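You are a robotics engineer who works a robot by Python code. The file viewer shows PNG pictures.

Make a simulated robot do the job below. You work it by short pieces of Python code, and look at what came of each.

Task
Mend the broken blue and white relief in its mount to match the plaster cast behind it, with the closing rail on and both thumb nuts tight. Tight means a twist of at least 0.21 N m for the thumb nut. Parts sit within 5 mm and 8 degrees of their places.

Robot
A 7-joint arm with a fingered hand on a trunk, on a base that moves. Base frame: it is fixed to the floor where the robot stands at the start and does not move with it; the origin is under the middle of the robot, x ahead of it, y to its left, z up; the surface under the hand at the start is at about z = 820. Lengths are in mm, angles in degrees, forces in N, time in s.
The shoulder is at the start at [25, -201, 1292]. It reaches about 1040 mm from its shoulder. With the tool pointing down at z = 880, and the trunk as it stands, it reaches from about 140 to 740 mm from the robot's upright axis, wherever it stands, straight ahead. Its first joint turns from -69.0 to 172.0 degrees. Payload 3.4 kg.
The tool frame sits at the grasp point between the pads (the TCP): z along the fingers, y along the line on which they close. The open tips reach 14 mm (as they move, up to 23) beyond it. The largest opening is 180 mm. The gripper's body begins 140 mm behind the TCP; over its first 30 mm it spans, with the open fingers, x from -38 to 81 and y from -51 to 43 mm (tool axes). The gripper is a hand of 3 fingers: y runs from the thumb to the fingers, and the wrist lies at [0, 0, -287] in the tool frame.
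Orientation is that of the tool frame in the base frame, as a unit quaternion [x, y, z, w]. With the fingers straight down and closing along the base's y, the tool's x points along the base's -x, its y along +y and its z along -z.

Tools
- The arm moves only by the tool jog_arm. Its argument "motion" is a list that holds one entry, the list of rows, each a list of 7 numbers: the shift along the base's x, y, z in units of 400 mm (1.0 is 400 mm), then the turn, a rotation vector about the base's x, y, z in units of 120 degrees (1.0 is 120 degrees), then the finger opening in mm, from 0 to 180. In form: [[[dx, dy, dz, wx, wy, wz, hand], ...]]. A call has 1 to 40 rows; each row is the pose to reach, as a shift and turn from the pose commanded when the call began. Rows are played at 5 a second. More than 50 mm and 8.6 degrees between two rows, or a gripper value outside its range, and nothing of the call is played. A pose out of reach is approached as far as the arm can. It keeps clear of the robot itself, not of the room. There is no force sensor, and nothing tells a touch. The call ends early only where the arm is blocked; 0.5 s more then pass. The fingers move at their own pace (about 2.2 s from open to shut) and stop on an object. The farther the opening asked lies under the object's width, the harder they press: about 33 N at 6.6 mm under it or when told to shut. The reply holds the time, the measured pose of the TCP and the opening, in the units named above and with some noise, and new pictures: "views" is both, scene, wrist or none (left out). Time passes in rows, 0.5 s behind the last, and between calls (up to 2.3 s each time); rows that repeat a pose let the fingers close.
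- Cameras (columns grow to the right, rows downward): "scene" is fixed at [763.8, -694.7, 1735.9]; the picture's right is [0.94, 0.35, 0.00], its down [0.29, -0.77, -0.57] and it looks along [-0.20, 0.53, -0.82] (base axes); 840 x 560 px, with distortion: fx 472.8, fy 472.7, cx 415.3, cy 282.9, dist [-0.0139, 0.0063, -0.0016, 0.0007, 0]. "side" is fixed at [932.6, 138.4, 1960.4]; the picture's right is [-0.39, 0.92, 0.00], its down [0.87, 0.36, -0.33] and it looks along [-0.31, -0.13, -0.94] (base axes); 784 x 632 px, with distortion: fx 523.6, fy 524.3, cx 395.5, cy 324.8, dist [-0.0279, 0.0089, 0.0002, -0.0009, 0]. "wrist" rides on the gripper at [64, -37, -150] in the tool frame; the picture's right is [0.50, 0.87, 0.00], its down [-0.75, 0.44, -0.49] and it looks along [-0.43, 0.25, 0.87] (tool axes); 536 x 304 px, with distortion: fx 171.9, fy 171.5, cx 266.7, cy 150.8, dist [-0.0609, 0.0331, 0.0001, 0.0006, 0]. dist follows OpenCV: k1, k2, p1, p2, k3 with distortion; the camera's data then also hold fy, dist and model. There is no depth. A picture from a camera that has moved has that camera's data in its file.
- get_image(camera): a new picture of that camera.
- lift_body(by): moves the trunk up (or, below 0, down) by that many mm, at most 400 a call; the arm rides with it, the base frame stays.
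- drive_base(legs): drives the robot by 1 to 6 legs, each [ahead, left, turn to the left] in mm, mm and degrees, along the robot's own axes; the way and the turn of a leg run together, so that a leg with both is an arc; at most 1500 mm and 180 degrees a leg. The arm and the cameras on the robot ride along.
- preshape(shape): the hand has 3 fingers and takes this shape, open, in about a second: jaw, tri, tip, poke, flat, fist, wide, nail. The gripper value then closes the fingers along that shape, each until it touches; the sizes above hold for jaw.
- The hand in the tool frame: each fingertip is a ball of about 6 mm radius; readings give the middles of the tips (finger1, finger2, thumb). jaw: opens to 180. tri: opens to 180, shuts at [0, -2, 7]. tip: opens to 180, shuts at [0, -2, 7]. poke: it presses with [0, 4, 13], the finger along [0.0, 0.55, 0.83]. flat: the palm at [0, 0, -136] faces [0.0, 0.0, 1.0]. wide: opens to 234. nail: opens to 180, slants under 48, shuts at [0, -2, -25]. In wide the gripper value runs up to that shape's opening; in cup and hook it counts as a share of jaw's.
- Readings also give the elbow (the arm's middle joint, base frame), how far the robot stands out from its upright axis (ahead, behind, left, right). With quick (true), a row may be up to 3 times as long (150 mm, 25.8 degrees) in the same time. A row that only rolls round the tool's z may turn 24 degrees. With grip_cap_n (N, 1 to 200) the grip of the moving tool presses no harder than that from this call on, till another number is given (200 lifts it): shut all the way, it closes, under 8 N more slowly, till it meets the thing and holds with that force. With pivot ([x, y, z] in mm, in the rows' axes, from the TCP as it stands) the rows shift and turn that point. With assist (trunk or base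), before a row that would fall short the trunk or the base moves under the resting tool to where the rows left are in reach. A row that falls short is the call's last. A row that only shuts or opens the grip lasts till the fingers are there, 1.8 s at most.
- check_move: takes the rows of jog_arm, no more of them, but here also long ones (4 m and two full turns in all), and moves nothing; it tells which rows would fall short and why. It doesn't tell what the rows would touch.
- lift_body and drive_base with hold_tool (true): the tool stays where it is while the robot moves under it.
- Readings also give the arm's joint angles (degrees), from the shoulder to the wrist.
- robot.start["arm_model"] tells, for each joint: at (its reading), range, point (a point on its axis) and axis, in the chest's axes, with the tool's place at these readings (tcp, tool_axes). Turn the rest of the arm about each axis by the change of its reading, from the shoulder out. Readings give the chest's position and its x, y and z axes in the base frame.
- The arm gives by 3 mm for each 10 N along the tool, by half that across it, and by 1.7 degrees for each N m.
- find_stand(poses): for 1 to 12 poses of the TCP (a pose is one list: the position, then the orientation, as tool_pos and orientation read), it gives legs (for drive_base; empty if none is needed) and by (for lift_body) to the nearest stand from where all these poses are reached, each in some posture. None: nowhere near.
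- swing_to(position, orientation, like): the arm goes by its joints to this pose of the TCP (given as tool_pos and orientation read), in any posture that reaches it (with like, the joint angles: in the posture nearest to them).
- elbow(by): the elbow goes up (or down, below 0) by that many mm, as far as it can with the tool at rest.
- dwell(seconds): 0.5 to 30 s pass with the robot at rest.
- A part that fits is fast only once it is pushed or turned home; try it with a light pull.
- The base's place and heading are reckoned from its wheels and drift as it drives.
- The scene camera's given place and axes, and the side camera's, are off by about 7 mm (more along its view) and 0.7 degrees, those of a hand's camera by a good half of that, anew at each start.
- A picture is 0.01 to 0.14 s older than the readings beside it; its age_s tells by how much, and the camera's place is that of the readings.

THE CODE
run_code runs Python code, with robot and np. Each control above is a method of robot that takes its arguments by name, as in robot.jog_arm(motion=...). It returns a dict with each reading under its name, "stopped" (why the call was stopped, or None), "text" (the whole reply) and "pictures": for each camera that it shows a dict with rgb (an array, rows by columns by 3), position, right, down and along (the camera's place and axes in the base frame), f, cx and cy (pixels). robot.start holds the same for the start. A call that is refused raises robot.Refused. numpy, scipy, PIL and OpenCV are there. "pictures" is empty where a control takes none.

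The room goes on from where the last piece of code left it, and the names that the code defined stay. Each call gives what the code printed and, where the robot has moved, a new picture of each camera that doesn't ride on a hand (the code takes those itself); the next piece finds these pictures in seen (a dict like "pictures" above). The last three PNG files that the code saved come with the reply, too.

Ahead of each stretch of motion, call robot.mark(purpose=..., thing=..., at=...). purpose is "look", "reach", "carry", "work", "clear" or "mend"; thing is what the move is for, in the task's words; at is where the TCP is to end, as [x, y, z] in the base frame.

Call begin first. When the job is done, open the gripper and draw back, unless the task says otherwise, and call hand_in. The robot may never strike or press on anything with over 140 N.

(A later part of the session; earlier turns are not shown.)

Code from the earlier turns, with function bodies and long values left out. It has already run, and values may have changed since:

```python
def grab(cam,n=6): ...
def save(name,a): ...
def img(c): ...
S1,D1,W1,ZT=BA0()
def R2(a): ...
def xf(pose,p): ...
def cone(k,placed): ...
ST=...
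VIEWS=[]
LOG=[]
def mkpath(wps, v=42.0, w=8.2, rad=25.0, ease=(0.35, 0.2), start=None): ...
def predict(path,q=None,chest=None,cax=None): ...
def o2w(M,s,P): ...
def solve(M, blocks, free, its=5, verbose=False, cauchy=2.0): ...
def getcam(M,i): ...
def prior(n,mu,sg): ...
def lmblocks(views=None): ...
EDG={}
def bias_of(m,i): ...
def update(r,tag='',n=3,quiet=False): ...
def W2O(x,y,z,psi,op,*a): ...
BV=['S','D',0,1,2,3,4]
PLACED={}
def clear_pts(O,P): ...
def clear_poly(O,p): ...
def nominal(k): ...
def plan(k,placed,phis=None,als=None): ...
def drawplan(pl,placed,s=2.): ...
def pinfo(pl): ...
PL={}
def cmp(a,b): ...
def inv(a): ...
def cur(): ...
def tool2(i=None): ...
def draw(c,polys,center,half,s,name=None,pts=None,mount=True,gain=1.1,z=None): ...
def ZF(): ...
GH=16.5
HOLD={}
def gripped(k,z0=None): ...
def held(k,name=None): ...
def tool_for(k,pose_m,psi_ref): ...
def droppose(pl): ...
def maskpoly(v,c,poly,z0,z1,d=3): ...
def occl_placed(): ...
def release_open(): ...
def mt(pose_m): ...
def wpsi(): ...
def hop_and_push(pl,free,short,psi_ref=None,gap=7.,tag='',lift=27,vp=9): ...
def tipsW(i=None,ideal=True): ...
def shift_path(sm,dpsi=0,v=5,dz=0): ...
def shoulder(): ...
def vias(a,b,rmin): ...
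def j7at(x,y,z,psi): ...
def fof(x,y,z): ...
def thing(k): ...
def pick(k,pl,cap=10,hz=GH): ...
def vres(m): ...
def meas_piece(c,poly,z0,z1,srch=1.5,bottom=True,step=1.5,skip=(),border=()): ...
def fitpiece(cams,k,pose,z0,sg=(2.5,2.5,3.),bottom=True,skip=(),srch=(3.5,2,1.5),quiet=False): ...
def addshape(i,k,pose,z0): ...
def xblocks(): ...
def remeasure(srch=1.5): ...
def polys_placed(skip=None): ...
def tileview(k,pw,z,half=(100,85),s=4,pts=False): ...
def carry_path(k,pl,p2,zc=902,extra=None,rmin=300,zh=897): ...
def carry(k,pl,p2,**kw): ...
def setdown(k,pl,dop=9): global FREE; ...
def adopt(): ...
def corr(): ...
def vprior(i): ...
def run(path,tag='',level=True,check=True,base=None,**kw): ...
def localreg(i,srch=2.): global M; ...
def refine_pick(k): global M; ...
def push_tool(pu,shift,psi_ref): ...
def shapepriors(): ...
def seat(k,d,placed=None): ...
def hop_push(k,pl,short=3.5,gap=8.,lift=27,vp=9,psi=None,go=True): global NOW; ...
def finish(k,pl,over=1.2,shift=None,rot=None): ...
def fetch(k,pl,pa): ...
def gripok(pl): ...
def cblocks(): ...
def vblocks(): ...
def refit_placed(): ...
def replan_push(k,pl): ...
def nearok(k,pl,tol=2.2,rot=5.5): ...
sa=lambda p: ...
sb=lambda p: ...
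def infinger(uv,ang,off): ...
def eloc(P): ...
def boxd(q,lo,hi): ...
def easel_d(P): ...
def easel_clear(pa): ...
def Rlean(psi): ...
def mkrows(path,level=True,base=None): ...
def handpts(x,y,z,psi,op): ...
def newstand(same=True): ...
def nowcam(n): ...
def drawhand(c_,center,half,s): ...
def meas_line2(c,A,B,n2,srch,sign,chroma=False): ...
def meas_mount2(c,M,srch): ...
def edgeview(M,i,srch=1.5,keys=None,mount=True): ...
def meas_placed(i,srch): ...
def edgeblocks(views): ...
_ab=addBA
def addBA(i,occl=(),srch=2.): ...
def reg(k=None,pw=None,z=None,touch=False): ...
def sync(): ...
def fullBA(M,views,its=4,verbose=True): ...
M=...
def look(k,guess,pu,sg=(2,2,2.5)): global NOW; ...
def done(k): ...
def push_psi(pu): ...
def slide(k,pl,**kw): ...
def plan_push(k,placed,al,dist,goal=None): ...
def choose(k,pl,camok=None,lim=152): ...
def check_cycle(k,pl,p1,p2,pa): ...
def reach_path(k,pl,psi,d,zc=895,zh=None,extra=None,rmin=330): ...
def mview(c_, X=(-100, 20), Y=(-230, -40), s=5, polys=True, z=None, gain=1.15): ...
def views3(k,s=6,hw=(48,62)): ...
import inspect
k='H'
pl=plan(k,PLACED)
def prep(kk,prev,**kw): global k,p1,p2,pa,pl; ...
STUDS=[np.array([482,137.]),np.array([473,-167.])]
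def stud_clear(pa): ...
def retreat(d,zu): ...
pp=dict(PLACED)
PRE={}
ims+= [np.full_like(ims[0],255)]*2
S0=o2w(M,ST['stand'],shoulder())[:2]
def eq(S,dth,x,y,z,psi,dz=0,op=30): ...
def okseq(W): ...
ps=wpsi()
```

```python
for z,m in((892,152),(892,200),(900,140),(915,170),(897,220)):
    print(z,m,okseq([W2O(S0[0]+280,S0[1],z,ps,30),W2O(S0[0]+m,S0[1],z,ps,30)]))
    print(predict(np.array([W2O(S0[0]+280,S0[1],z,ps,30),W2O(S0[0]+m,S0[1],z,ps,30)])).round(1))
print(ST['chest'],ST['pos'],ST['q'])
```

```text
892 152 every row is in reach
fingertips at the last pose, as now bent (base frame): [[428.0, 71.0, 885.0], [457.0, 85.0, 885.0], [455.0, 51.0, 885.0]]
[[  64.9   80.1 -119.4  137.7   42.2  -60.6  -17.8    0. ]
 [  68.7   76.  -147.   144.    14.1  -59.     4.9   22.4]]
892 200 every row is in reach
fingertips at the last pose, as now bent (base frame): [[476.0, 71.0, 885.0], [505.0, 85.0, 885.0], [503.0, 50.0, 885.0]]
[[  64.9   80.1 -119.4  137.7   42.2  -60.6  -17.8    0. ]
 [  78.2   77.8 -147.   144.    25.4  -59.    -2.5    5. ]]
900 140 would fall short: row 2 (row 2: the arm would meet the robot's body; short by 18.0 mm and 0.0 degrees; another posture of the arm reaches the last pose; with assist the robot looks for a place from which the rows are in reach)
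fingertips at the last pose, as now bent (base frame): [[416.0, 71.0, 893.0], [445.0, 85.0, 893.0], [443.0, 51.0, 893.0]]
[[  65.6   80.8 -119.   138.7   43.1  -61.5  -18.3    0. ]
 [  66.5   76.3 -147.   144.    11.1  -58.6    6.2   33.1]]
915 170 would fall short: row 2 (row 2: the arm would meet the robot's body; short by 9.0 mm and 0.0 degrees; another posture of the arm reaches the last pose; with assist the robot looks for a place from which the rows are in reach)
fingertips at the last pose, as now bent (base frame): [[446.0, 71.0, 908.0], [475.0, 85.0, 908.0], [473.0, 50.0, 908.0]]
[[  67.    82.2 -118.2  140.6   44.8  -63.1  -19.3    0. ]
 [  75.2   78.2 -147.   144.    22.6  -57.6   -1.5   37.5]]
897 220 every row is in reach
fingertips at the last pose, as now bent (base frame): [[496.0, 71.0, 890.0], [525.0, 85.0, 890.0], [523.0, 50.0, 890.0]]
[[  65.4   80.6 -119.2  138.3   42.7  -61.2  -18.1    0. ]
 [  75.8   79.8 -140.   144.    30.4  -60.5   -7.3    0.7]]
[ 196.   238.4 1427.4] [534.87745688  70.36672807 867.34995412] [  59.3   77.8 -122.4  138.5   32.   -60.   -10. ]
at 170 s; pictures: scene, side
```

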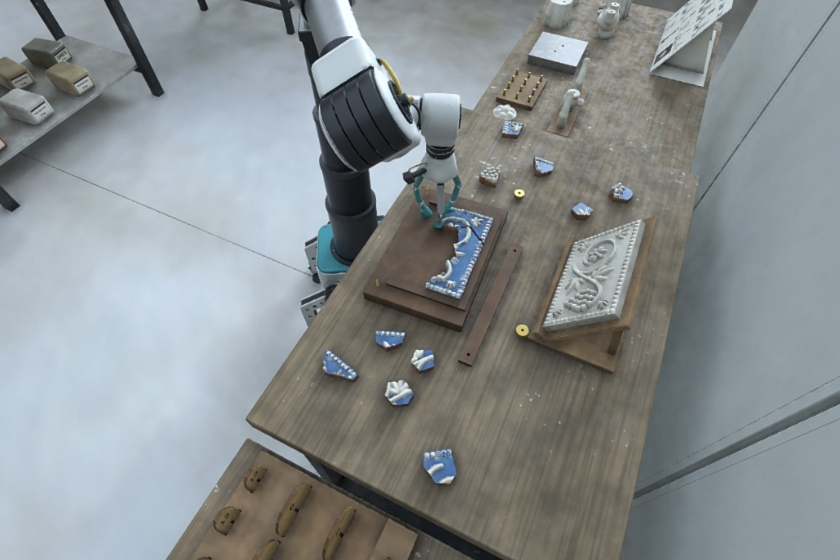

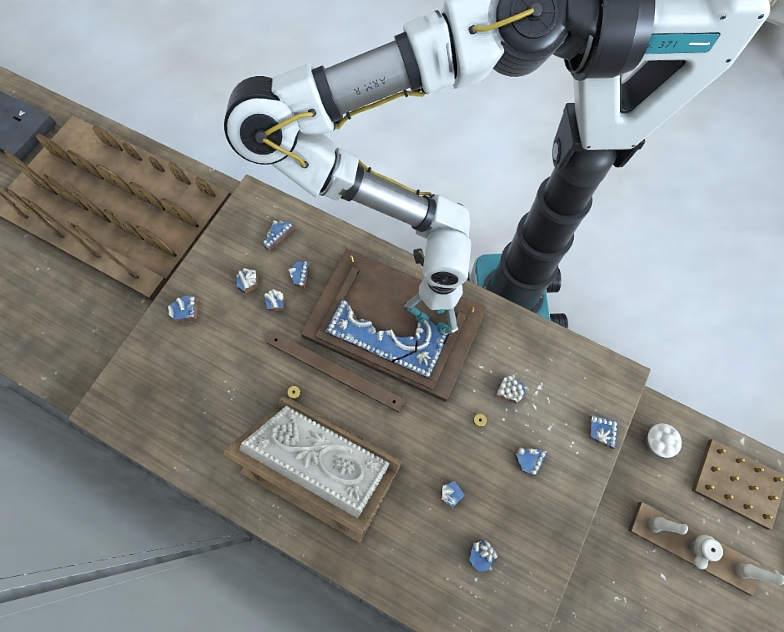

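```python
S=np.array([238.,-12.])
for dth in(0,-12):
  print('dth',dth)
  for kk in 'DLNGFBPOE':
    q=PRE[kk]; c=xf(M['p'+kk],q['g']['c']); cp=xf(mt(droppose(q)),q['g']['c']); ts=push_tool(q['pu'],-q['pu']['d']*(q['dist']+8),0); te=push_tool(q['pu'],0*q['pu']['d'],0)
    m0=np.array([540,-20.]); W=[eq(S,dth,*m0,897,0,7),eq(S,dth,*(m0+c)/2,900,0,7),eq(S,dth,*c,878,0,7),eq(S,dth,*c,836,0,7),eq(S,dth,*c,895,0,7),eq(S,dth,*(cp+c)/2,904,0,7),eq(S,dth,*cp,897,0,7),eq(S,dth,*cp,865,0,7),eq(S,dth,*cp,892,0,7),eq(S,dth,*ts[:2],892,0,7),eq(S,dth,*ts[:2],868,0,7),eq(S,dth,*te[:2],868,0,7)]
    Q=predict(np.array(W)); print(' ',kk,okseq(W).split('\n')[0][:150],'| pick',Q[3].round(),'hop',Q[9].round())
  for nm,c in(('stud L',STUDS[0]),('stud R',STUDS[1])):
    W=[eq(S,dth,*m0,897,0,7),eq(S,dth,*c,915,0,7),eq(S,dth,*c,880,0,7)]; print(' ',nm,okseq(W).split('\n')[0][:150],predict(np.array(W))[1].round())
```

```text
dth 0
  D every row is in reach | pick [  63.   94. -120.   92.   90.  -33.  -67.    0.] hop [  63.   89. -118.  134.   45.  -54.   -5.    0.]
  L every row is in reach | pick [  65.   32. -108.  101.   61.  -65.   14.    0.] hop [  61.   91. -122.  138.   37.  -53.   -0.    0.]
  N every row is in reach | pick [  65.   -1. -103.   60.   73.  -68.    2.    0.] hop [  58.   66. -122.  144.   29.  -70.   28.    0.]
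  G every row is in reach | pick [  50.   67. -108.   28.  137.  -54. -118.    0.] hop [  65.   81. -130.  142.   29.  -60.   15.    0.]
  F every row is in reach | pick [  64.   91. -119.  101.   77.  -37.  -49.    0.] hop [  61.   91. -123.  139.   36.  -54.    1.    0.]
  B every row is in reach | pick [  54.  106. -130.  110.   57.  -19.  -41.    0.] hop [  58.   90. -128.  143.   25.  -56.   10.    0.]
  P every row is in reach | pick [  67.   15. -100.   36.   90.  -63.  -42.    0.] hop [  60.   91. -125.  141.   31.  -54.    5.    0.]
  O every row is in reach | pick [  68.   14. -103.   62.   78.  -64.  -12.    0.] hop [  55.   91. -128.  144.   21.  -55.   12.    0.]
  E every row is in reach | pick [  60.   98. -124.  114.   56.  -32.  -32.    0.] hop [  59.   83. -128.  144.   24.  -60.   17.    0.]
  stud L every row is in reach [  64.   57. -113.  139.   45.  -74.   27.    0.]
  stud R every row is in reach [  59.  105. -121.  139.   40.  -48.  -13.    0.]
dth -12
  D every row is in reach | pick [  67.   86. -118.   92.   85.  -39.  -68.    0.] hop [  66.   80. -119.  134.   46.  -58.  -10.    0.]
  L every row is in reach | pick [  64.   23. -108.  101.   59.  -69.   11.    0.] hop [  62.   83. -120.  138.   39.  -58.   -6.    0.]
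  N every row is in reach | pick [  62.  -11. -104.   60.   69.  -70.    1.    0.] hop [  58.   58. -122.  144.   30.  -75.   23.    0.]
  G every row is in reach | pick [  58.   60. -104.   32.  120.  -55. -113.    0.] hop [  63.   73. -126.  143.   31.  -65.   10.    0.]
  F every row is in reach | pick [  67.   83. -117.  100.   74.  -42.  -52.    0.] hop [  63.   82. -122.  139.   37.  -59.   -4.    0.]
  B every row is in reach | pick [  60.  101. -125.  111.   62.  -29.  -52.    0.] hop [  59.   82. -126.  143.   27.  -60.    3.    0.]
  P every row is in reach | pick [  67.    4. -101.   36.   86.  -64.  -42.    0.] hop [  61.   83. -123.  141.   33.  -59.   -1.    0.]
  O every row is in reach | pick [  66.    3. -104.   62.   75.  -66.  -13.    0.] hop [  65.   84. -136.  144.   23.  -59.    5.    0.]
  E every row is in reach | pick [  63.   91. -122.  114.   57.  -39.  -38.    0.] hop [  75.   73. -145.  144.   25.  -61.   15.    0.]
  stud L every row is in reach [  63.   47. -113.  139.   45.  -79.   23.    0.]
  stud R every row is in reach [  63.   97. -120.  139.   42.  -54.  -20.    0.]
at 170 s; pictures: scene, side
```

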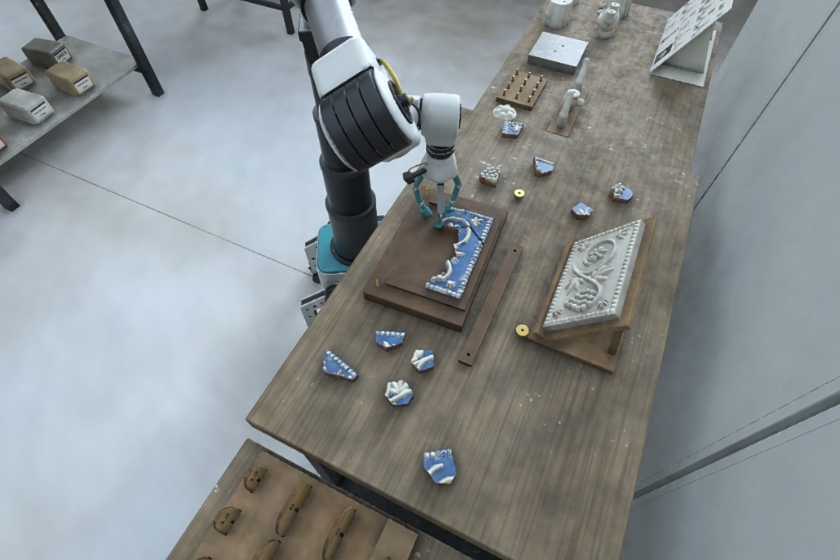

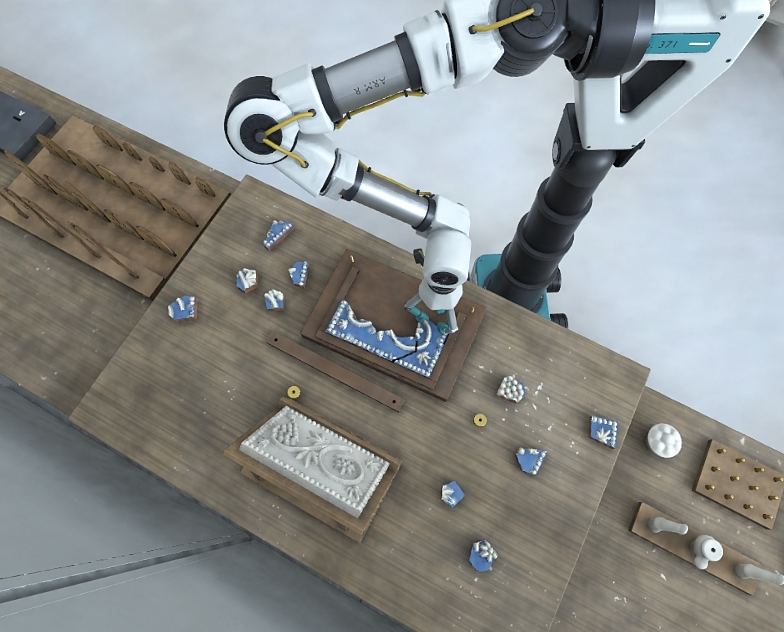

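```python
k='R'; pl=PL[k]=PRE[k]; pinfo(pl); p1,p2=choose(k,pl,lim=160)
DN=110.
c=xf(M['p'+k],pl['g']['c']); a=tool2()[0][:2]
ex=[(np.r_[a+(c-a)*.2,925],.2),(np.r_[a+(c-a)*.7,980],.75)]
pa=reach_path(k,pl,p1,PL['C']['pu']['d'],zh=M['zt'][0]+GH+42+DN,extra=ex); print(len(pa),easel_clear(pa).min(),stud_clear(pa)); print(predict(pa)[[0,5,-1]].round())
print(okseq(list(pa[1::2])+[pa[-1],W2O(*c,836+DN,p1,60)]))
```

```text
R al 31 dist 28 grip phi 39 r 32.8 ang 16 cv 8.1 push r 16.8 phi -147 [ 14. -37.] [-15.  15.] cl 6.0
   psi options [(24.8, 63.0, 7.2, -111, -6), (26.9, -57.0, -112.8, 9, 114), (65.6, -177.0, 127.2, 129, -126)] ik 20.2 0.1
18 99 56.67049958417128
[[  59.   78. -122.  138.   32.  -59.  -11.    0.]
 [  72.   73. -115.  136.   54.  -66.  -26.    0.]
 [  81.   20. -101.   47.   93.  -75. -101.    0.]]
every row is in reach
fingertips at the last pose, as now bent (base frame): [[944.0, 327.0, 939.0], [959.0, 357.0, 939.0], [978.0, 328.0, 939.0]]
at 170 s; pictures: scene, side
```

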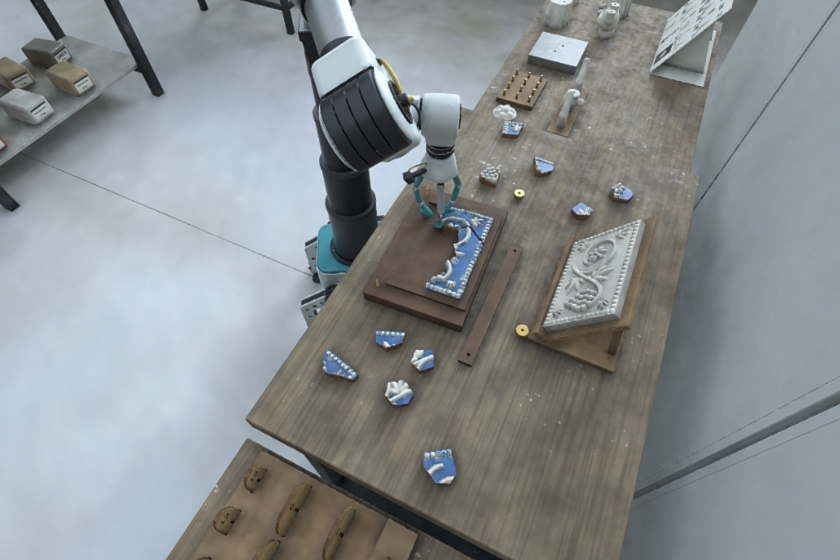

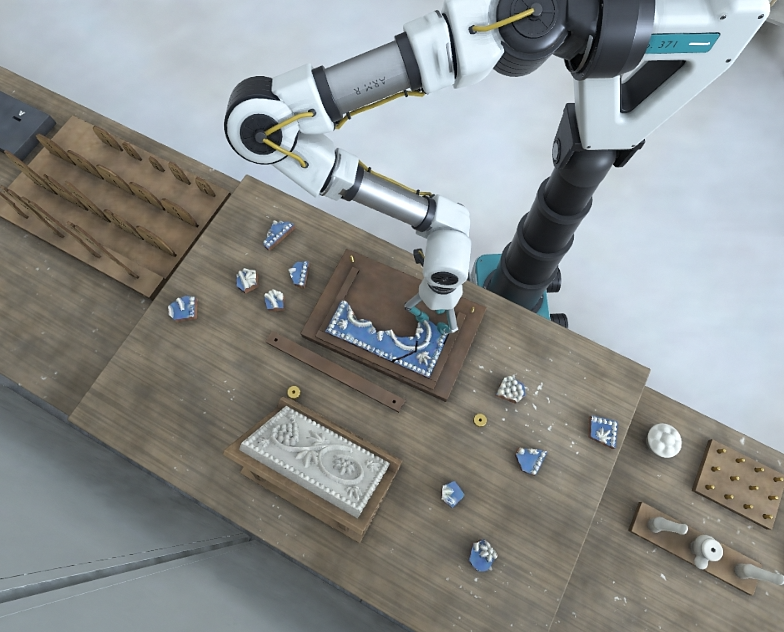

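```python
robot.mark(purpose='reach',thing=thing(k),at=[float(pa[-1][0]),float(pa[-1][1]),float(M['zt'][0]+GH)])
run(pa,'high over R')
r=robot.lift_body(by=-DN); update(r,'over R'); t1=refine_pick(k); save('a.png',t1); print(tool2(),xf(M['p'+k],pl['g']['c']))
```

```text
[59 high over R] t=175.1 rows 18 [959.  337.9 988.6] psi 62.9 err [0.2 0.4 0.1] 0.13 tilt [ 0.3 -0.1] w 66.5 q [81, 22, -99, 51, 91, -75, -98]  
[60 over R] t=177.1 [959.4 337.7 880.5] psi 62.92 tilt [0.29 0.03] w 66.5 q [68, 20, -64, 51, 62, -89, -102] chest 1320.1 tips [[33.8, 20.4, 6.6], [-33.9, 20.1, 7.2], [-0.2, -38.8, 6.4]]  
Traceback (most recent call last):
  File "code25", line 10, in solve
    r=fn(M)
  File "code26", line 65, in <lambda>
    for k,e in EDG[i]['p'].items(): B.append((camdeps(i)+ndeps(k)+['p'+k,'zt','th','bias'],(lambda m,i=i,k=k,e=e,sg=sg:(res_piece(getcam(m,i),*ppoly(m,k),e)+bias_of(m,i)*e[:,1])*e[:,7]/sg),True))
                                                                                                                                  ~~~~~~^^^^^
  File "code25", line 26, in getcam
    if i=='S': return adj(S0,M['S'])
                      ~~~^^^^^^^^^^^
  File "code9", line 14, in adj
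    d=dict(c); R=camR(c)@Rot.from_rotvec(np.radians(p[3:6])).as_matrix().T
TypeError: cannot convert dictionary update sequence element #0 to a sequence
at 177 s; pictures: scene, side
```

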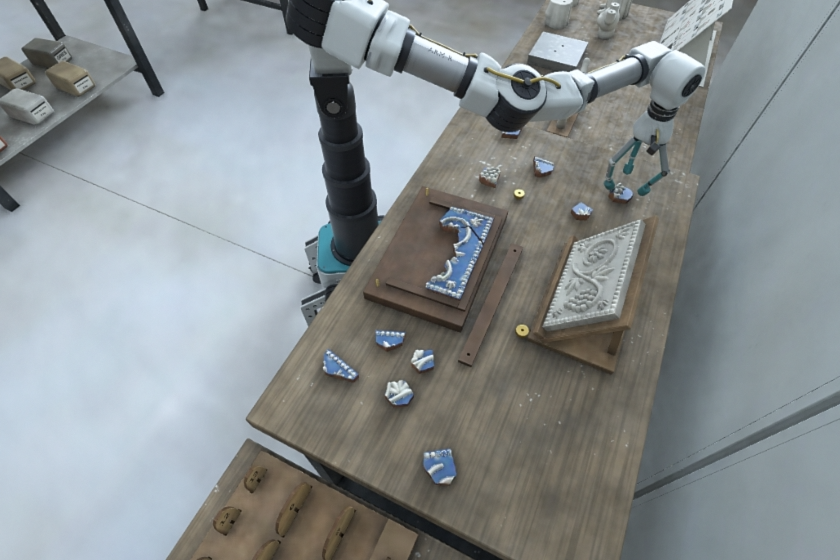

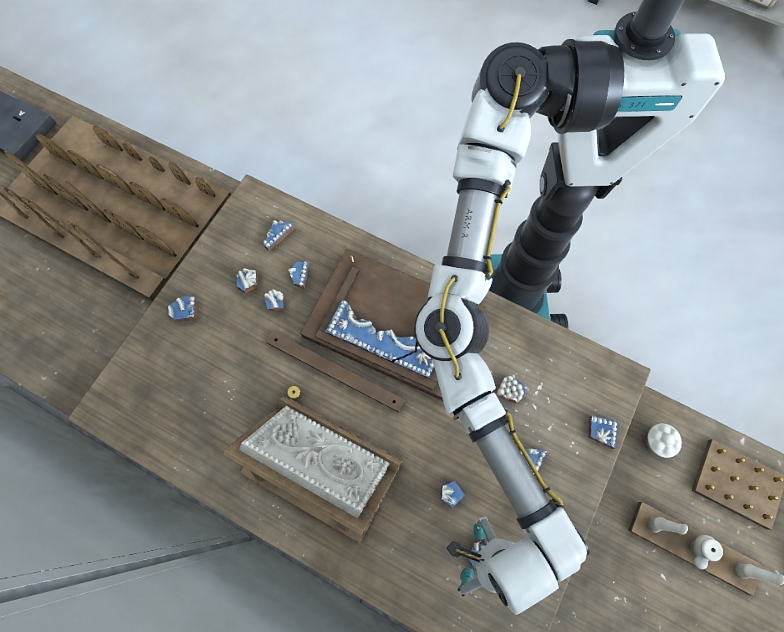

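```python
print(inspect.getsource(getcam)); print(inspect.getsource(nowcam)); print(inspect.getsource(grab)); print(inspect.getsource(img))
import types,dis
def gnames(code):
    s={i.argval for i in dis.get_instructions(code) if i.opname=='LOAD_GLOBAL'}
    for c_ in code.co_consts:
        if isinstance(c_,types.CodeType): s|=gnames(c_)
    return s
use={}
for n_,f_ in list(globals().items()):
    if isinstance(f_,types.FunctionType) and f_.__code__.co_filename.startswith('code'):
        for g_ in gnames(f_.__code__): use.setdefault(g_,[]).append(n_)
for g_ in ['S0','S','m0','W','Q','c','a','ex','pp','ps','q','u','lo','hi','m','z','ts','te','cp','DN','ims','nm','dth','eq','PRE','STUDS','sc','t','t1','t2','t3','r','im','n','kk','prev','prep','okseq','k','pl','pa']:
    if g_ in use: print(g_,use[g_])
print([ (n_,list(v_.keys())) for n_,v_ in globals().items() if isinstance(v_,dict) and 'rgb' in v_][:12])
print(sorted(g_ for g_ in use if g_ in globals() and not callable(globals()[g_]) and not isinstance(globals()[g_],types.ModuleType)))
```

```text
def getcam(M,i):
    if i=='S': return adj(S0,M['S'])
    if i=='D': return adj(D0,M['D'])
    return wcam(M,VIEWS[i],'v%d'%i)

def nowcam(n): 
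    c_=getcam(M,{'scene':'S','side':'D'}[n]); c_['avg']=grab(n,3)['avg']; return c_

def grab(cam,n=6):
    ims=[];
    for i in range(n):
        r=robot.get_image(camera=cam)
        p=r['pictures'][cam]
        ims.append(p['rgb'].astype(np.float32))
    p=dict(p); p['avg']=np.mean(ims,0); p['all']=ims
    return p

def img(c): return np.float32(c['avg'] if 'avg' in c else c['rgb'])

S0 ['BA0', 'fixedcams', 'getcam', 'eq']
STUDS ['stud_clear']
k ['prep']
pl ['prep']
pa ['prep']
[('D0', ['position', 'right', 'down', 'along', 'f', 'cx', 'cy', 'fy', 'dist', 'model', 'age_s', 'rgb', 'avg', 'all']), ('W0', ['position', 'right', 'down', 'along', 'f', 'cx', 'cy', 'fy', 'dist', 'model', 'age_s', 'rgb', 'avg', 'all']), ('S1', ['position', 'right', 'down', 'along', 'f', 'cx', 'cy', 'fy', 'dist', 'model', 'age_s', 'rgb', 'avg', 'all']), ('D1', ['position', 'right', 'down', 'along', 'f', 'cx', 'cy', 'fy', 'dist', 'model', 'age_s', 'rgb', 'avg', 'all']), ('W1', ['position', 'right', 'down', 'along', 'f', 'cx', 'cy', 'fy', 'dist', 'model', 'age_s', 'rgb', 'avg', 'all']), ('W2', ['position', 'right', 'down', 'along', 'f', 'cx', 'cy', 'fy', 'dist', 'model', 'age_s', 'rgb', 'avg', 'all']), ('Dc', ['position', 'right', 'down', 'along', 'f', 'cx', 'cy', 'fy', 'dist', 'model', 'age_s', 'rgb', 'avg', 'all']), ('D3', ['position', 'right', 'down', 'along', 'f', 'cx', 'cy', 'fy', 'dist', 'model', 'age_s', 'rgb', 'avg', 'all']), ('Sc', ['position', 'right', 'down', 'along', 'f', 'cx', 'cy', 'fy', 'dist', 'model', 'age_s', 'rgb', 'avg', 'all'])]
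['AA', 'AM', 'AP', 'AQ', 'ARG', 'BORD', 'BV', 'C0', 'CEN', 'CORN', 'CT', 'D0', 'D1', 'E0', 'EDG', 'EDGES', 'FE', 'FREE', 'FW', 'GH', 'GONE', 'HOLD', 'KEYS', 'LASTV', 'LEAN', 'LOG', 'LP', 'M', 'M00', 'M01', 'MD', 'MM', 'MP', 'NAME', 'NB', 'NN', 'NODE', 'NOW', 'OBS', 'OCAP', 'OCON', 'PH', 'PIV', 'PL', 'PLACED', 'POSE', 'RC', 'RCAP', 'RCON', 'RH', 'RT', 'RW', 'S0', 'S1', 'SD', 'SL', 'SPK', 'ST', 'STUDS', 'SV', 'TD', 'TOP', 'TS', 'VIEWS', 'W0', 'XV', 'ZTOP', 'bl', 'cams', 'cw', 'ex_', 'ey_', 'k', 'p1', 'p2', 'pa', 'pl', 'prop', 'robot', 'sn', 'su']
at 177 s; pictures: none, as the robot has not moved
```

```python
SH0=S0.copy(); S0=dict(robot.start['pictures']['scene']); S0['avg']=S0['rgb'].astype(np.float32); print(S0['position'],S1['position'])
def eq(S,dth,x,y,z,psi,dz=0,op=30):
    q=SH0+R2(-dth)@(np.array([x,y])-S); return W2O(q[0],q[1],z-dz,psi-dth,op)
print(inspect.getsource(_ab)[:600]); print(BV[-4:])
if cur() in BV: BV.remove(cur())
t1=refine_pick(k); save('a.png',t1); print(tool2(),xf(M['p'+k],pl['g']['c']))
```

```text
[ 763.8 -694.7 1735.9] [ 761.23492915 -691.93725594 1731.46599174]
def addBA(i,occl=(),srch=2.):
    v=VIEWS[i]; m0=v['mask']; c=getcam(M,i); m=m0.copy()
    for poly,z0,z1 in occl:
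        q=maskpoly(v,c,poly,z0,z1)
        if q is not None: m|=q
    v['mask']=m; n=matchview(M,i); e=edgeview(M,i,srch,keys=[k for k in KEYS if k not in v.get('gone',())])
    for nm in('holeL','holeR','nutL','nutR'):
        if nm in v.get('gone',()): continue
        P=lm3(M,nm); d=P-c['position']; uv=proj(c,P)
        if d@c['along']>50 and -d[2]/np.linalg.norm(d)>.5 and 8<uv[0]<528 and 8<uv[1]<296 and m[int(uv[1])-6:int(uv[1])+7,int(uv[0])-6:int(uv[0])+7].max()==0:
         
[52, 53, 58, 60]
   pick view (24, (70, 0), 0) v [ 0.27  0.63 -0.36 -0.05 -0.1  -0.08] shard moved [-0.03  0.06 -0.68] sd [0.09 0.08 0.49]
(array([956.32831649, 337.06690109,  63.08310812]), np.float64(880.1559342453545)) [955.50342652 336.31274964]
at 177 s; pictures: a.png
```

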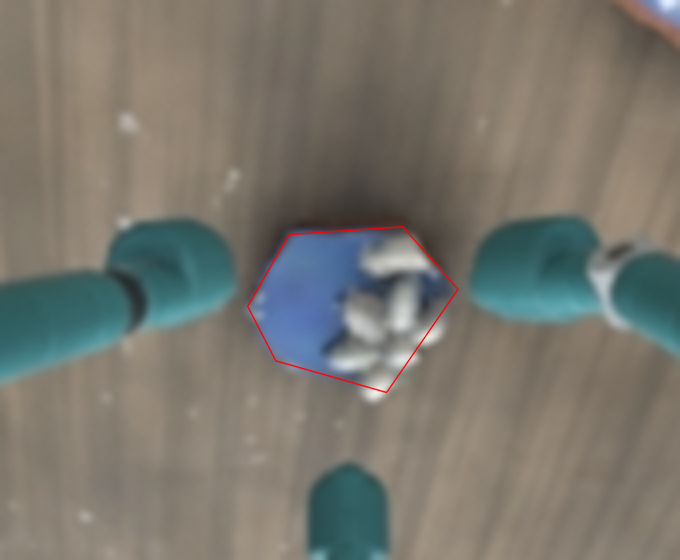

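```python
print(ST['r']['elbow']); t2=pick(k,pl); print(gripok(pl)); save('a.png',t2); print(ST['r']['elbow'],ST['r']['trunk travel left (down, up)'])
```

```text
[655.6, 124.4, 1188.8]
[61 R gripped] t=179.7 rows 8 [960.3 338.2 835.1] psi 62.5 err [ 1.5  0.6 -1.3] 0.39 tilt [-0. -0.] w 49.4 q [66, 16, -65, 42, 61, -84, -105]  
   fit R n [[7, 0, 0, 33, 3, 9]] d [-1.03  2.19 -0.7 ] sd [0.18 0.11 0.8 ]
   r pred 32.8, tips [29.9 31.  28.8] dz 15.9
True
[645.2, 144.0, 1179.3] [-426.0, 117.0]
at 180 s; pictures: scene, side, a.png
```

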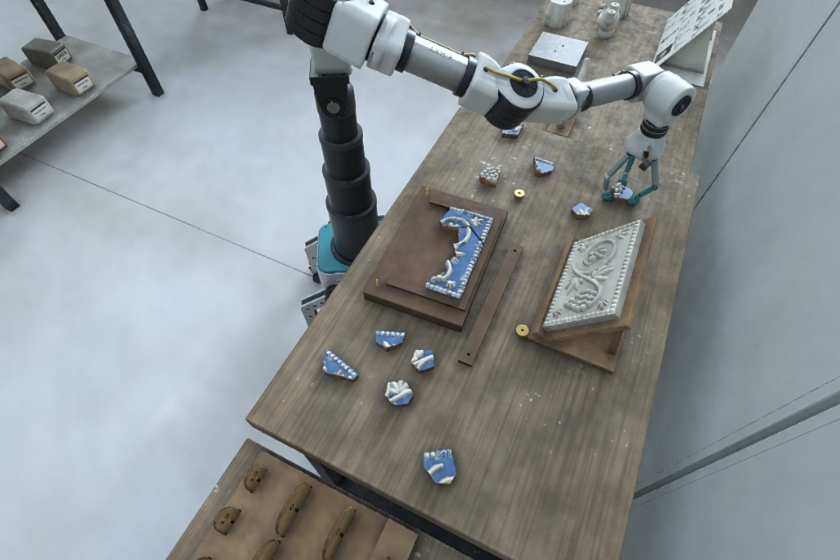

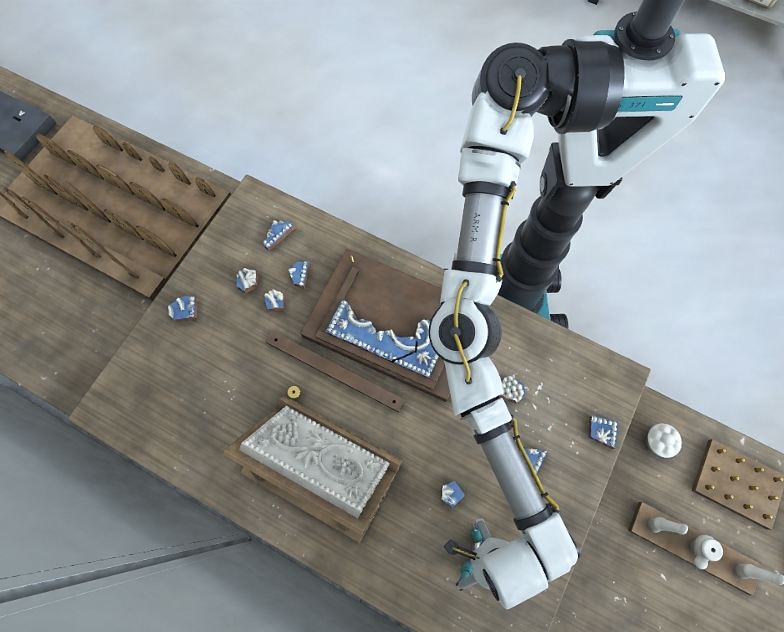

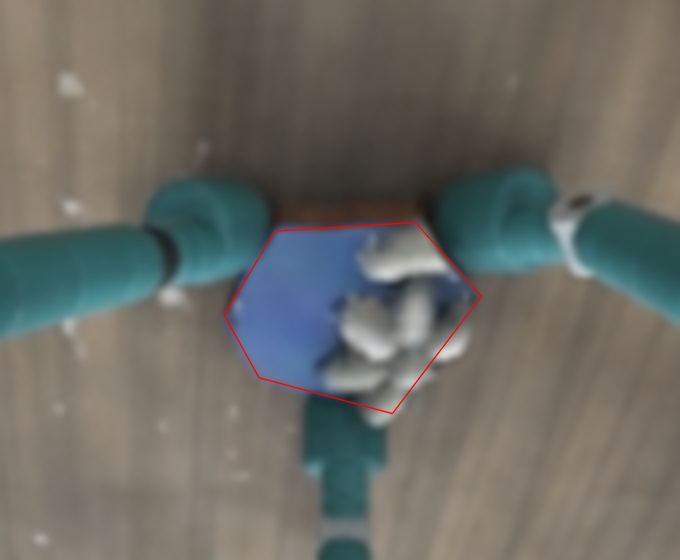

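```python
tgt=tool_for(k,droppose(pl),p2)
robot.mark(purpose='carry',thing=thing(k)+' to the mount',at=[float(x) for x in W2O(tgt[0],tgt[1],ZF()+GH,0,0)[:3]])
r=robot.lift_body(by=116); update(r,'R lifted'); print(r['elbow'],r['trunk travel left (down, up)'])
SB=np.array([236.,-12.]); dS=SB-o2w(M,ST['stand'],shoulder())[:2]; print(dS)
a,z_=tool2(); pre=tgt[:2]-dS
pa=mkpath([W2O(*(a[:2]+(pre-a[:2])*.5),935,(wpsi()+tgt[2])/2,ST['open']),W2O(*pre,908,tgt[2],ST['open'])],rad=60); print(len(pa),easel_clear(pa).min(),predict(pa)[[0,5,-1]].round()); print(robot.check_move(motion=[mkrows(pa)])['text'])
```

```text
[62 R lifted] t=181.6 [958.9 337.2 950.8] psi 62.39 tilt [-0.16  0.08] w 49.4 q [62, 12, -49, 39, 47, -88, -110] chest 1433.4 tips [[25.7, 15.2, 7.0], [-26.9, 16.1, 5.9], [0.2, -28.8, 6.7]]  
[633.2, 165.2, 1273.6] [-542.0, 1.0]
[-55.88204835 -81.95748257]
13 99 [[  59.   15.  -47.   46.   46.  -90. -106.    0.]
 [  26.   33.  -31.  101.   42. -106.  -68.    0.]
 [ -15.   40.  -10.  132.   36. -104.  -40.    0.]]
every row is in reach
fingertips at the last pose, as now bent (base frame): [[585.0, 96.0, 901.0], [638.0, 104.0, 901.0], [617.0, 57.0, 902.0]]
at 182 s; pictures: scene, side
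```

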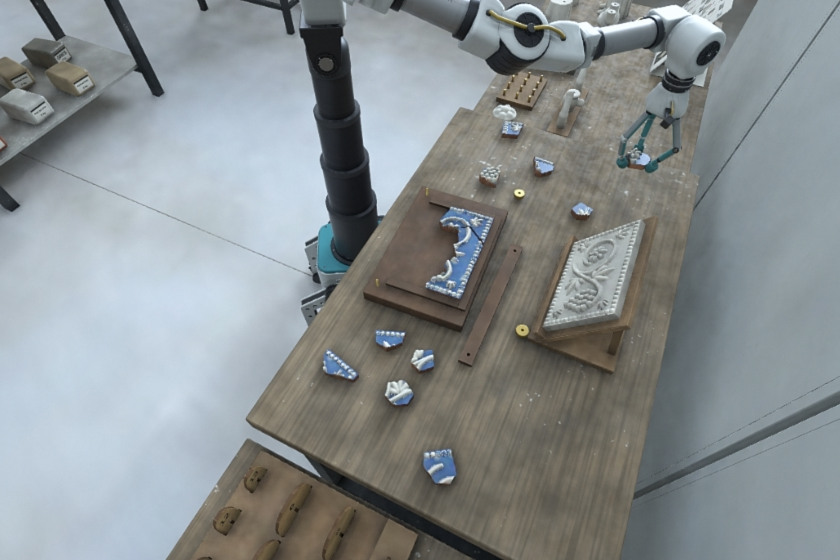

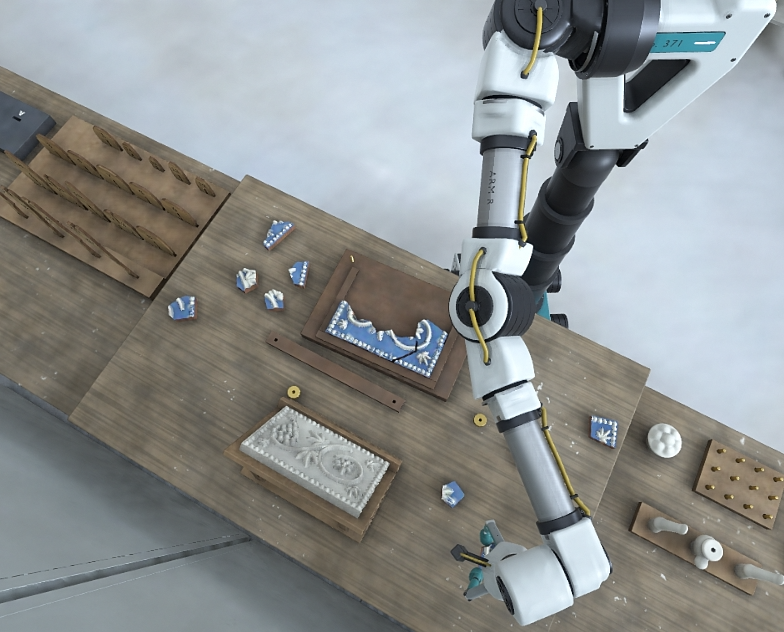

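```python
S=SB; SH0=o2w(M,ST['stand'],shoulder())[:2]
for kk in 'RDNGBO':
    q=PRE[kk]; c=xf(M['p'+kk],q['g']['c']); cp=xf(mt(droppose(q)),q['g']['c']); ts=push_tool(q['pu'],-q['pu']['d']*(q['dist']+8),0); te=push_tool(q['pu'],0*q['pu']['d'],0)
    W=list(pa[2::3])+[pa[-1]]+([] if kk=='R' else [eq(S,0,*(m0+c)/2,900,0),eq(S,0,*c,878,0),eq(S,0,*c,836,0),eq(S,0,*c,895,0),eq(S,0,*(cp+c)/2,904,0)])+[eq(S,0,*cp,897,0),eq(S,0,*cp,865,0),eq(S,0,*cp,892,0),eq(S,0,*ts[:2],892,0),eq(S,0,*ts[:2],868,0),eq(S,0,*te[:2],868,0)]
    print(' ',kk,okseq(W).split('\n')[0][:250])
for r_ in LOG[-4:]: print(r_[0],[l for l in r_[1].split('\n') if l.startswith('elbow') or l.startswith('joint')])
```

```text
R every row is in reach
  D every row is in reach
  N every row is in reach
  G every row is in reach
  B every row is in reach
  O every row is in reach
high over R ['joint angles: [81.2, 22.1, -98.9, 51.2, 90.7, -75.1, -98.5]', 'elbow: [671.2, 118.3, 1365.1]', "joints allow a turn about the tool's z of: [270.0, -70.0]"]
over R ['joint angles: [67.5, 19.6, -63.8, 50.6, 61.6, -89.1, -102.1]', 'elbow: [655.6, 124.4, 1188.8]']
R gripped ['joint angles: [66.0, 16.2, -64.9, 42.5, 61.1, -84.0, -105.2]', 'elbow: [645.2, 144.0, 1179.3]', "joints allow a turn about the tool's z of: [290.0, -70.0]"]
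R lifted ['joint angles: [62.3, 11.7, -48.9, 38.8, 46.8, -87.9, -110.1]', 'elbow: [633.2, 165.2, 1273.6]']
at 182 s; pictures: scene, side
```

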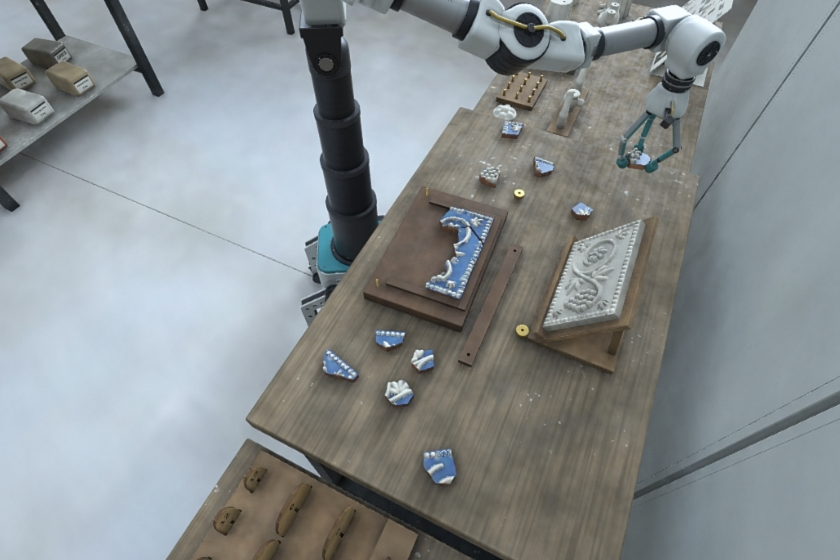

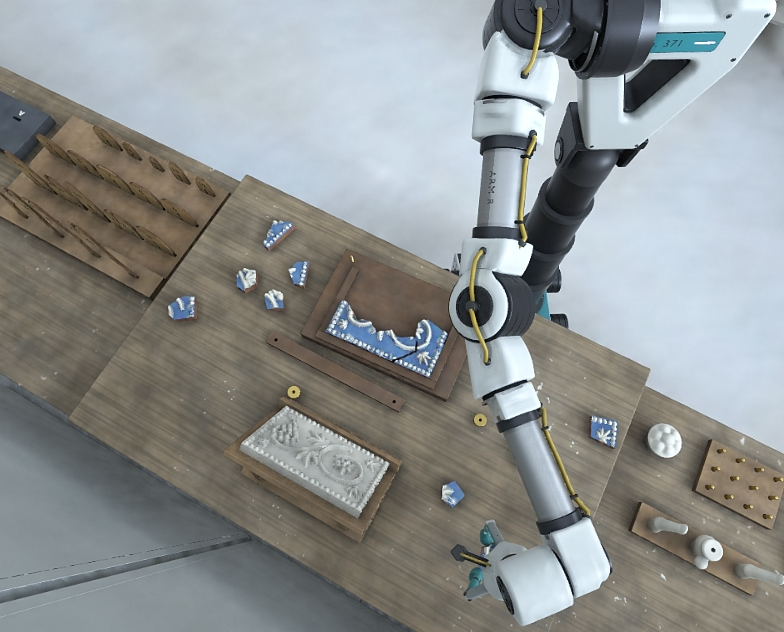

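```python
run(pa,'R near mount'); print(ST['r']['elbow'])
t,z=tool2(); reg(k,cmp(t,HOLD['rel']),z-HOLD['dz']); p,z=held(k); t2=tileview(k,p,z); save('a.png',t2)
h=ST['base'][2]+M['st%d'%ST['stand']][2]; leg=R2(-h)@dS; print(leg,ST['base'])
```

```text
[63 R near mount] t=184.7 rows 13 [611.4  84.7 910.6] psi 7.9 err [-1.4 -0.8  2.6] -0.19 tilt [-0.1 -0.1] w 49.0 q [-12, 52, -19, 134, 42, -95, -29]  
[398.3, -210.0, 1192.0]
   reg (9, (10, 36), 37) [ 1.01  0.8  -1.04 -0.13 -0.05  0.01]
   fit R n [[5, 0, 0, 15, 0, 2]] d [ 0.59 -0.88 -0.35] sd [0.23 0.3  0.89]
[-85.32746613 -50.58711101] [189.  247.8  24.8]
at 185 s; pictures: scene, side, a.png
```

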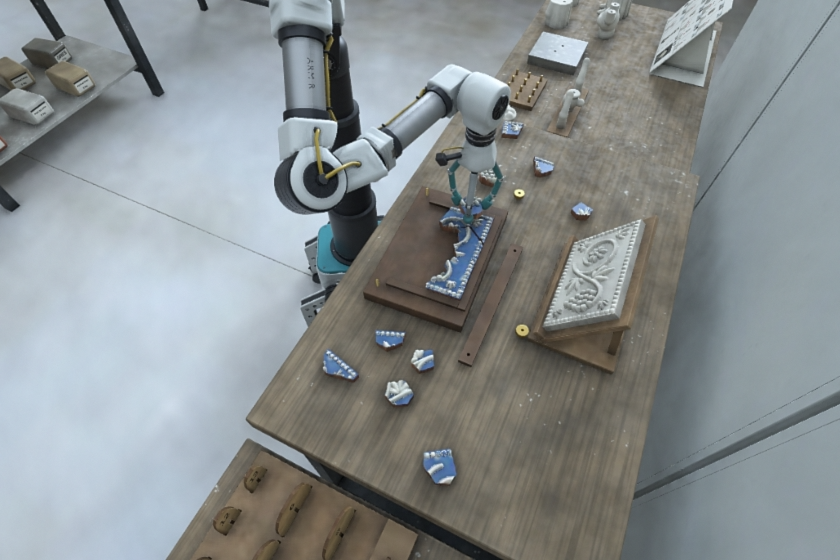

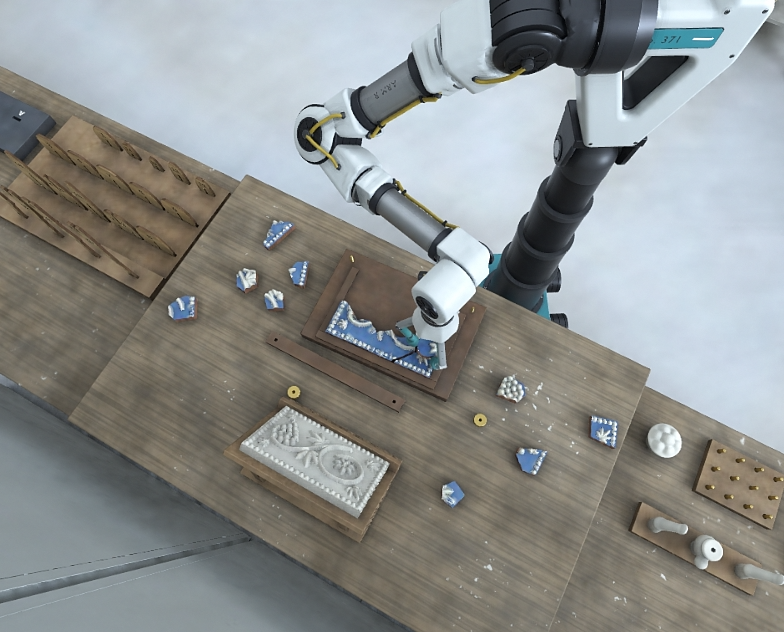

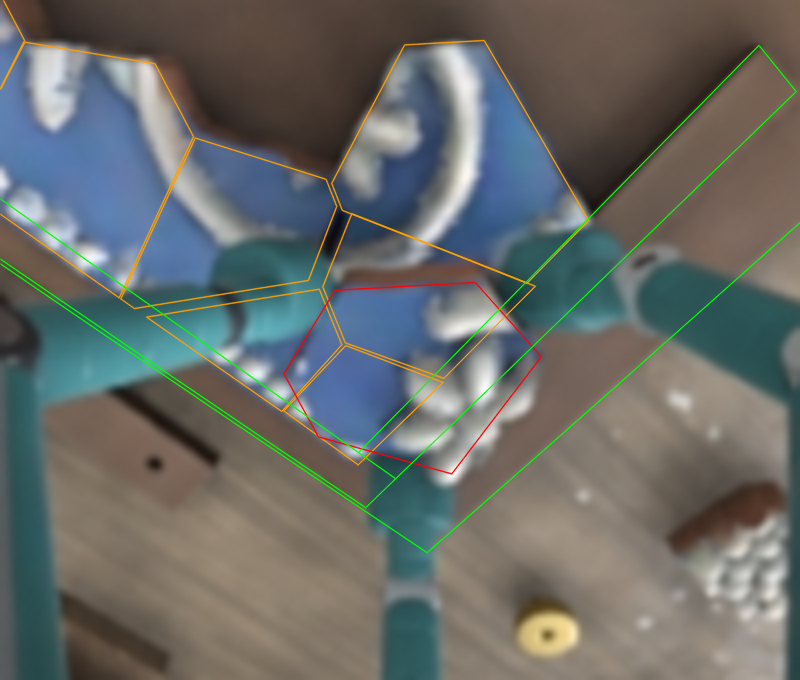

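```python
r=robot.drive_base(legs=[[float(leg[0]),float(leg[1]),0.]]); newstand(); v=update(r,'stand 3'); print(r['text'])
print(ST['stand'],M['st%d'%ST['stand']])
t,z=tool2(); save('a.png',tileview(k,cmp(t,HOLD['rel']),z-HOLD['dz']))
```

```text
[64 stand 3] t=186.8 [556.9   6.  909.8] psi 7.92 tilt [-0.27 -0.13] w 47.6 q [-12, 52, -19, 134, 42, -95, -29] chest 1436.1 tips [[25.7, 15.2, 7.0], [-26.6, 16.1, 6.0], [0.0, -28.4, 7.6]]  
time_s: 186.8
tool_pos: [555.8, 3.8, 909.5]
orientation: [-0.069, 0.998, -0.001, -0.003]
width: 47.6
shape: jaw
fingertips: [[25.7, 15.2, 7.0], [-26.6, 16.1, 6.0], [0.0, -28.4, 7.6]]
joint angles: [-12.0, 52.3, -19.2, 133.6, 41.7, -95.4, -29.2]
elbow: [343.8, -289.4, 1192.8]
trunk travel left (down, up): [-542.0, 0.0]
robot x, y, heading: [134.7, 165.8, 24.7]
stands out: [393.0, 283.0, 262.0, 591.0]
chest position: [138.5, 156.2, 1436.1]
chest axes: [[0.9074, 0.4203, -0.0002], [-0.4203, 0.9074, 0.0051], [0.0023, -0.0046, 1.0]]
3 [-1.82406312 -2.96220748  0.25025296]
at 187 s; pictures: scene, side, a.png
```

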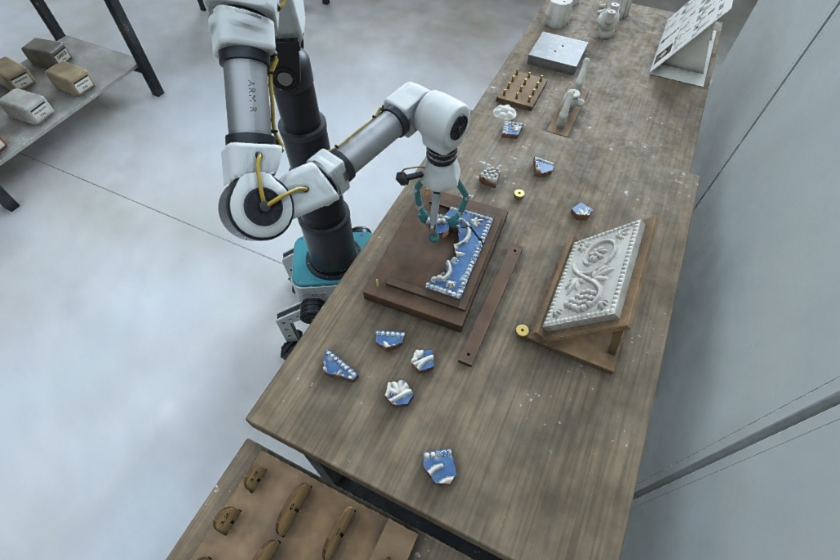

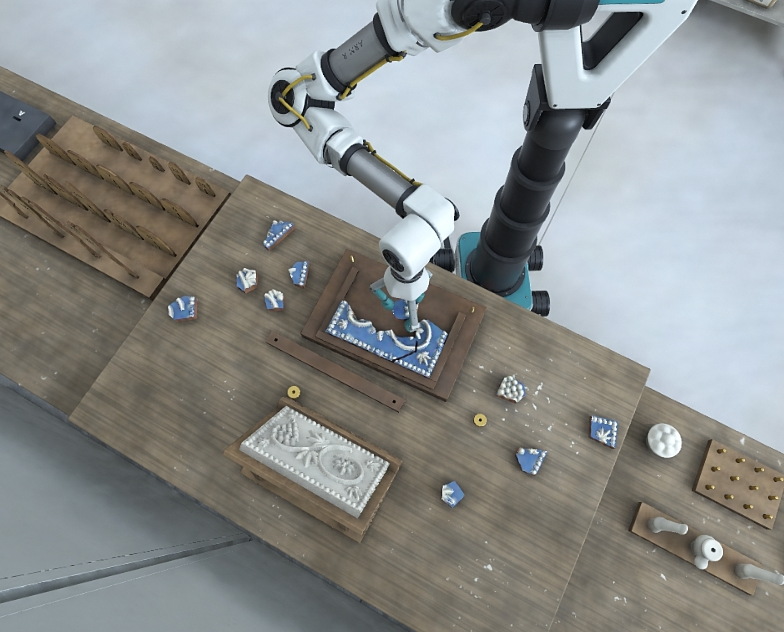

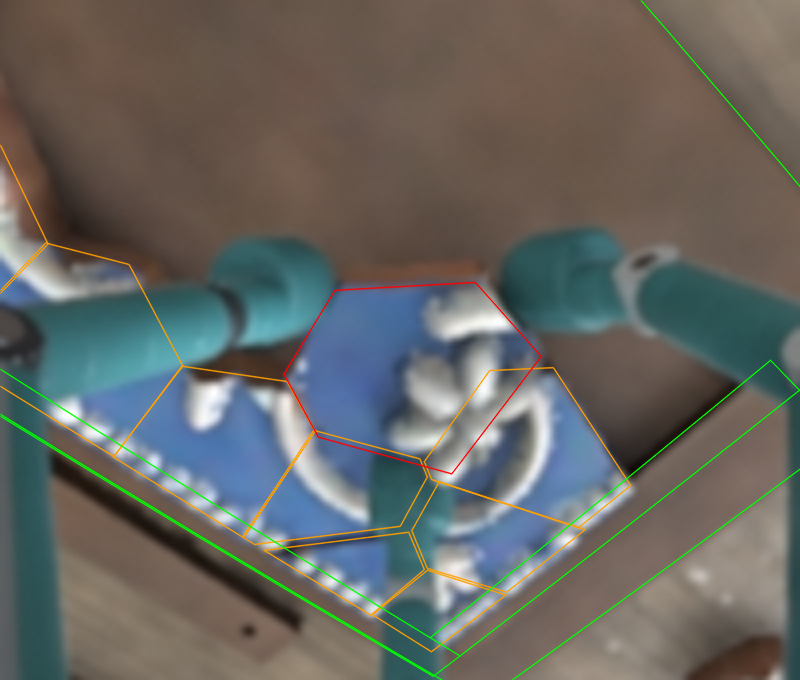

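```python
ST3P=M['st3'].copy()
def restand(n='st3',pr=None):
    global M
    s_=int(n[2:]); vs=[i for i,v in enumerate(VIEWS) if v['stand']==s_ and i in EDG]
    M,sd=solve(M,lmblocks(vs)+edgeblocks(vs)+[vprior(i) for i in vs]+[prior(n,ST3P if pr is None else pr,[3,3,.3])],[n]+['v%d'%i for i in vs],4); adopt(); print('   stand',len(vs),M[n].round(2),sd[n].round(2))
t,z=tool2(); reg(k,cmp(t,HOLD['rel']),z-HOLD['dz']); restand(); t,z=tool2(); reg(k,cmp(t,HOLD['rel']),z-HOLD['dz']); restand(); p,z=held(k); t2=tileview(k,p,z); save('a.png',t2); print(tool2(),tool_for(k,droppose(pl),wpsi()))
```

```text
reg (6, (6, 78), 38) [-0.41 -1.38 -0.01 -0.1  -0.04 -0.02]
   stand 1 [-2.22 -4.29  0.24] [0.87 0.88 0.12]
   reg (7, (6, 76), 39) [-0.03 -0.   -0.07 -0.13 -0.01 -0.03]
   stand 1 [-2.22 -4.18  0.21] [0.87 0.88 0.12]
   fit R n [[0, 0, 0, 15, 1, 7]] d [-0.96  0.82 -0.61] sd [0.17 0.2  0.96]
(array([554.60021999,   1.7044258 ,   8.12982251]), np.float64(909.7563432967563)) [555.09737244   0.84187033   9.29954082]
at 187 s; pictures: a.png
```

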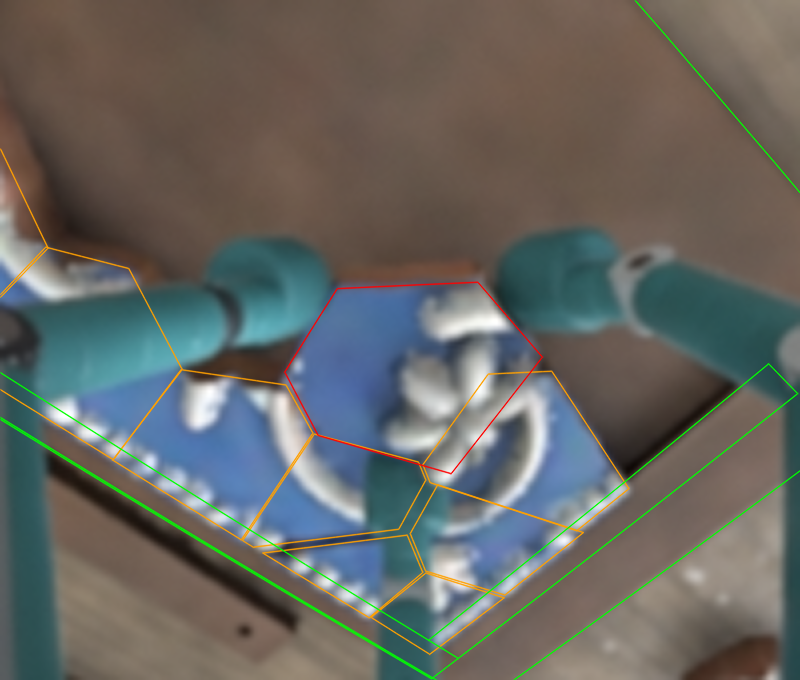

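```python
t3=setdown(k,pl); restand(); save('b.png',t3)
replan_push(k,pl); print(seat(k,pl['pu']['d'])-nominal(k),wpsi(),push_psi(pl['pu']),ST['q'][6])
```

```text
[65 R set down] t=189.4 rows 8 [555.9   3.4 865.2] psi 9.0 err [-1.4 -1.7  1.2] -0.08 tilt [0.1 0.1] w 57.1 q [-13, 51, -23, 128, 37, -89, -32]  
   reg (5, (0, 84), 38) [ 1.41  1.56 -0.78  0.02 -0.01 -0.06]
   fit R n [[7, 0, 1, 15, 7, 8]] d [1.22 0.48 1.77] sd [0.13 0.16 0.82]
   free-drop [ 0.6 -0.2  1.7]
   stand 2 [-1.82 -3.79  0.18] [0.55 0.55 0.09]
R al 31 dist 27 grip phi 39 r 32.8 ang 16 cv 8.1 push r 16.8 phi -147 [ 13. -38.] [-15.  15.] cl 6.3
[-0.30218456 -0.53699316  0.        ] 9.151469237083695 61.158233333819055 -32.4
at 189 s; pictures: scene, side, b.png
```

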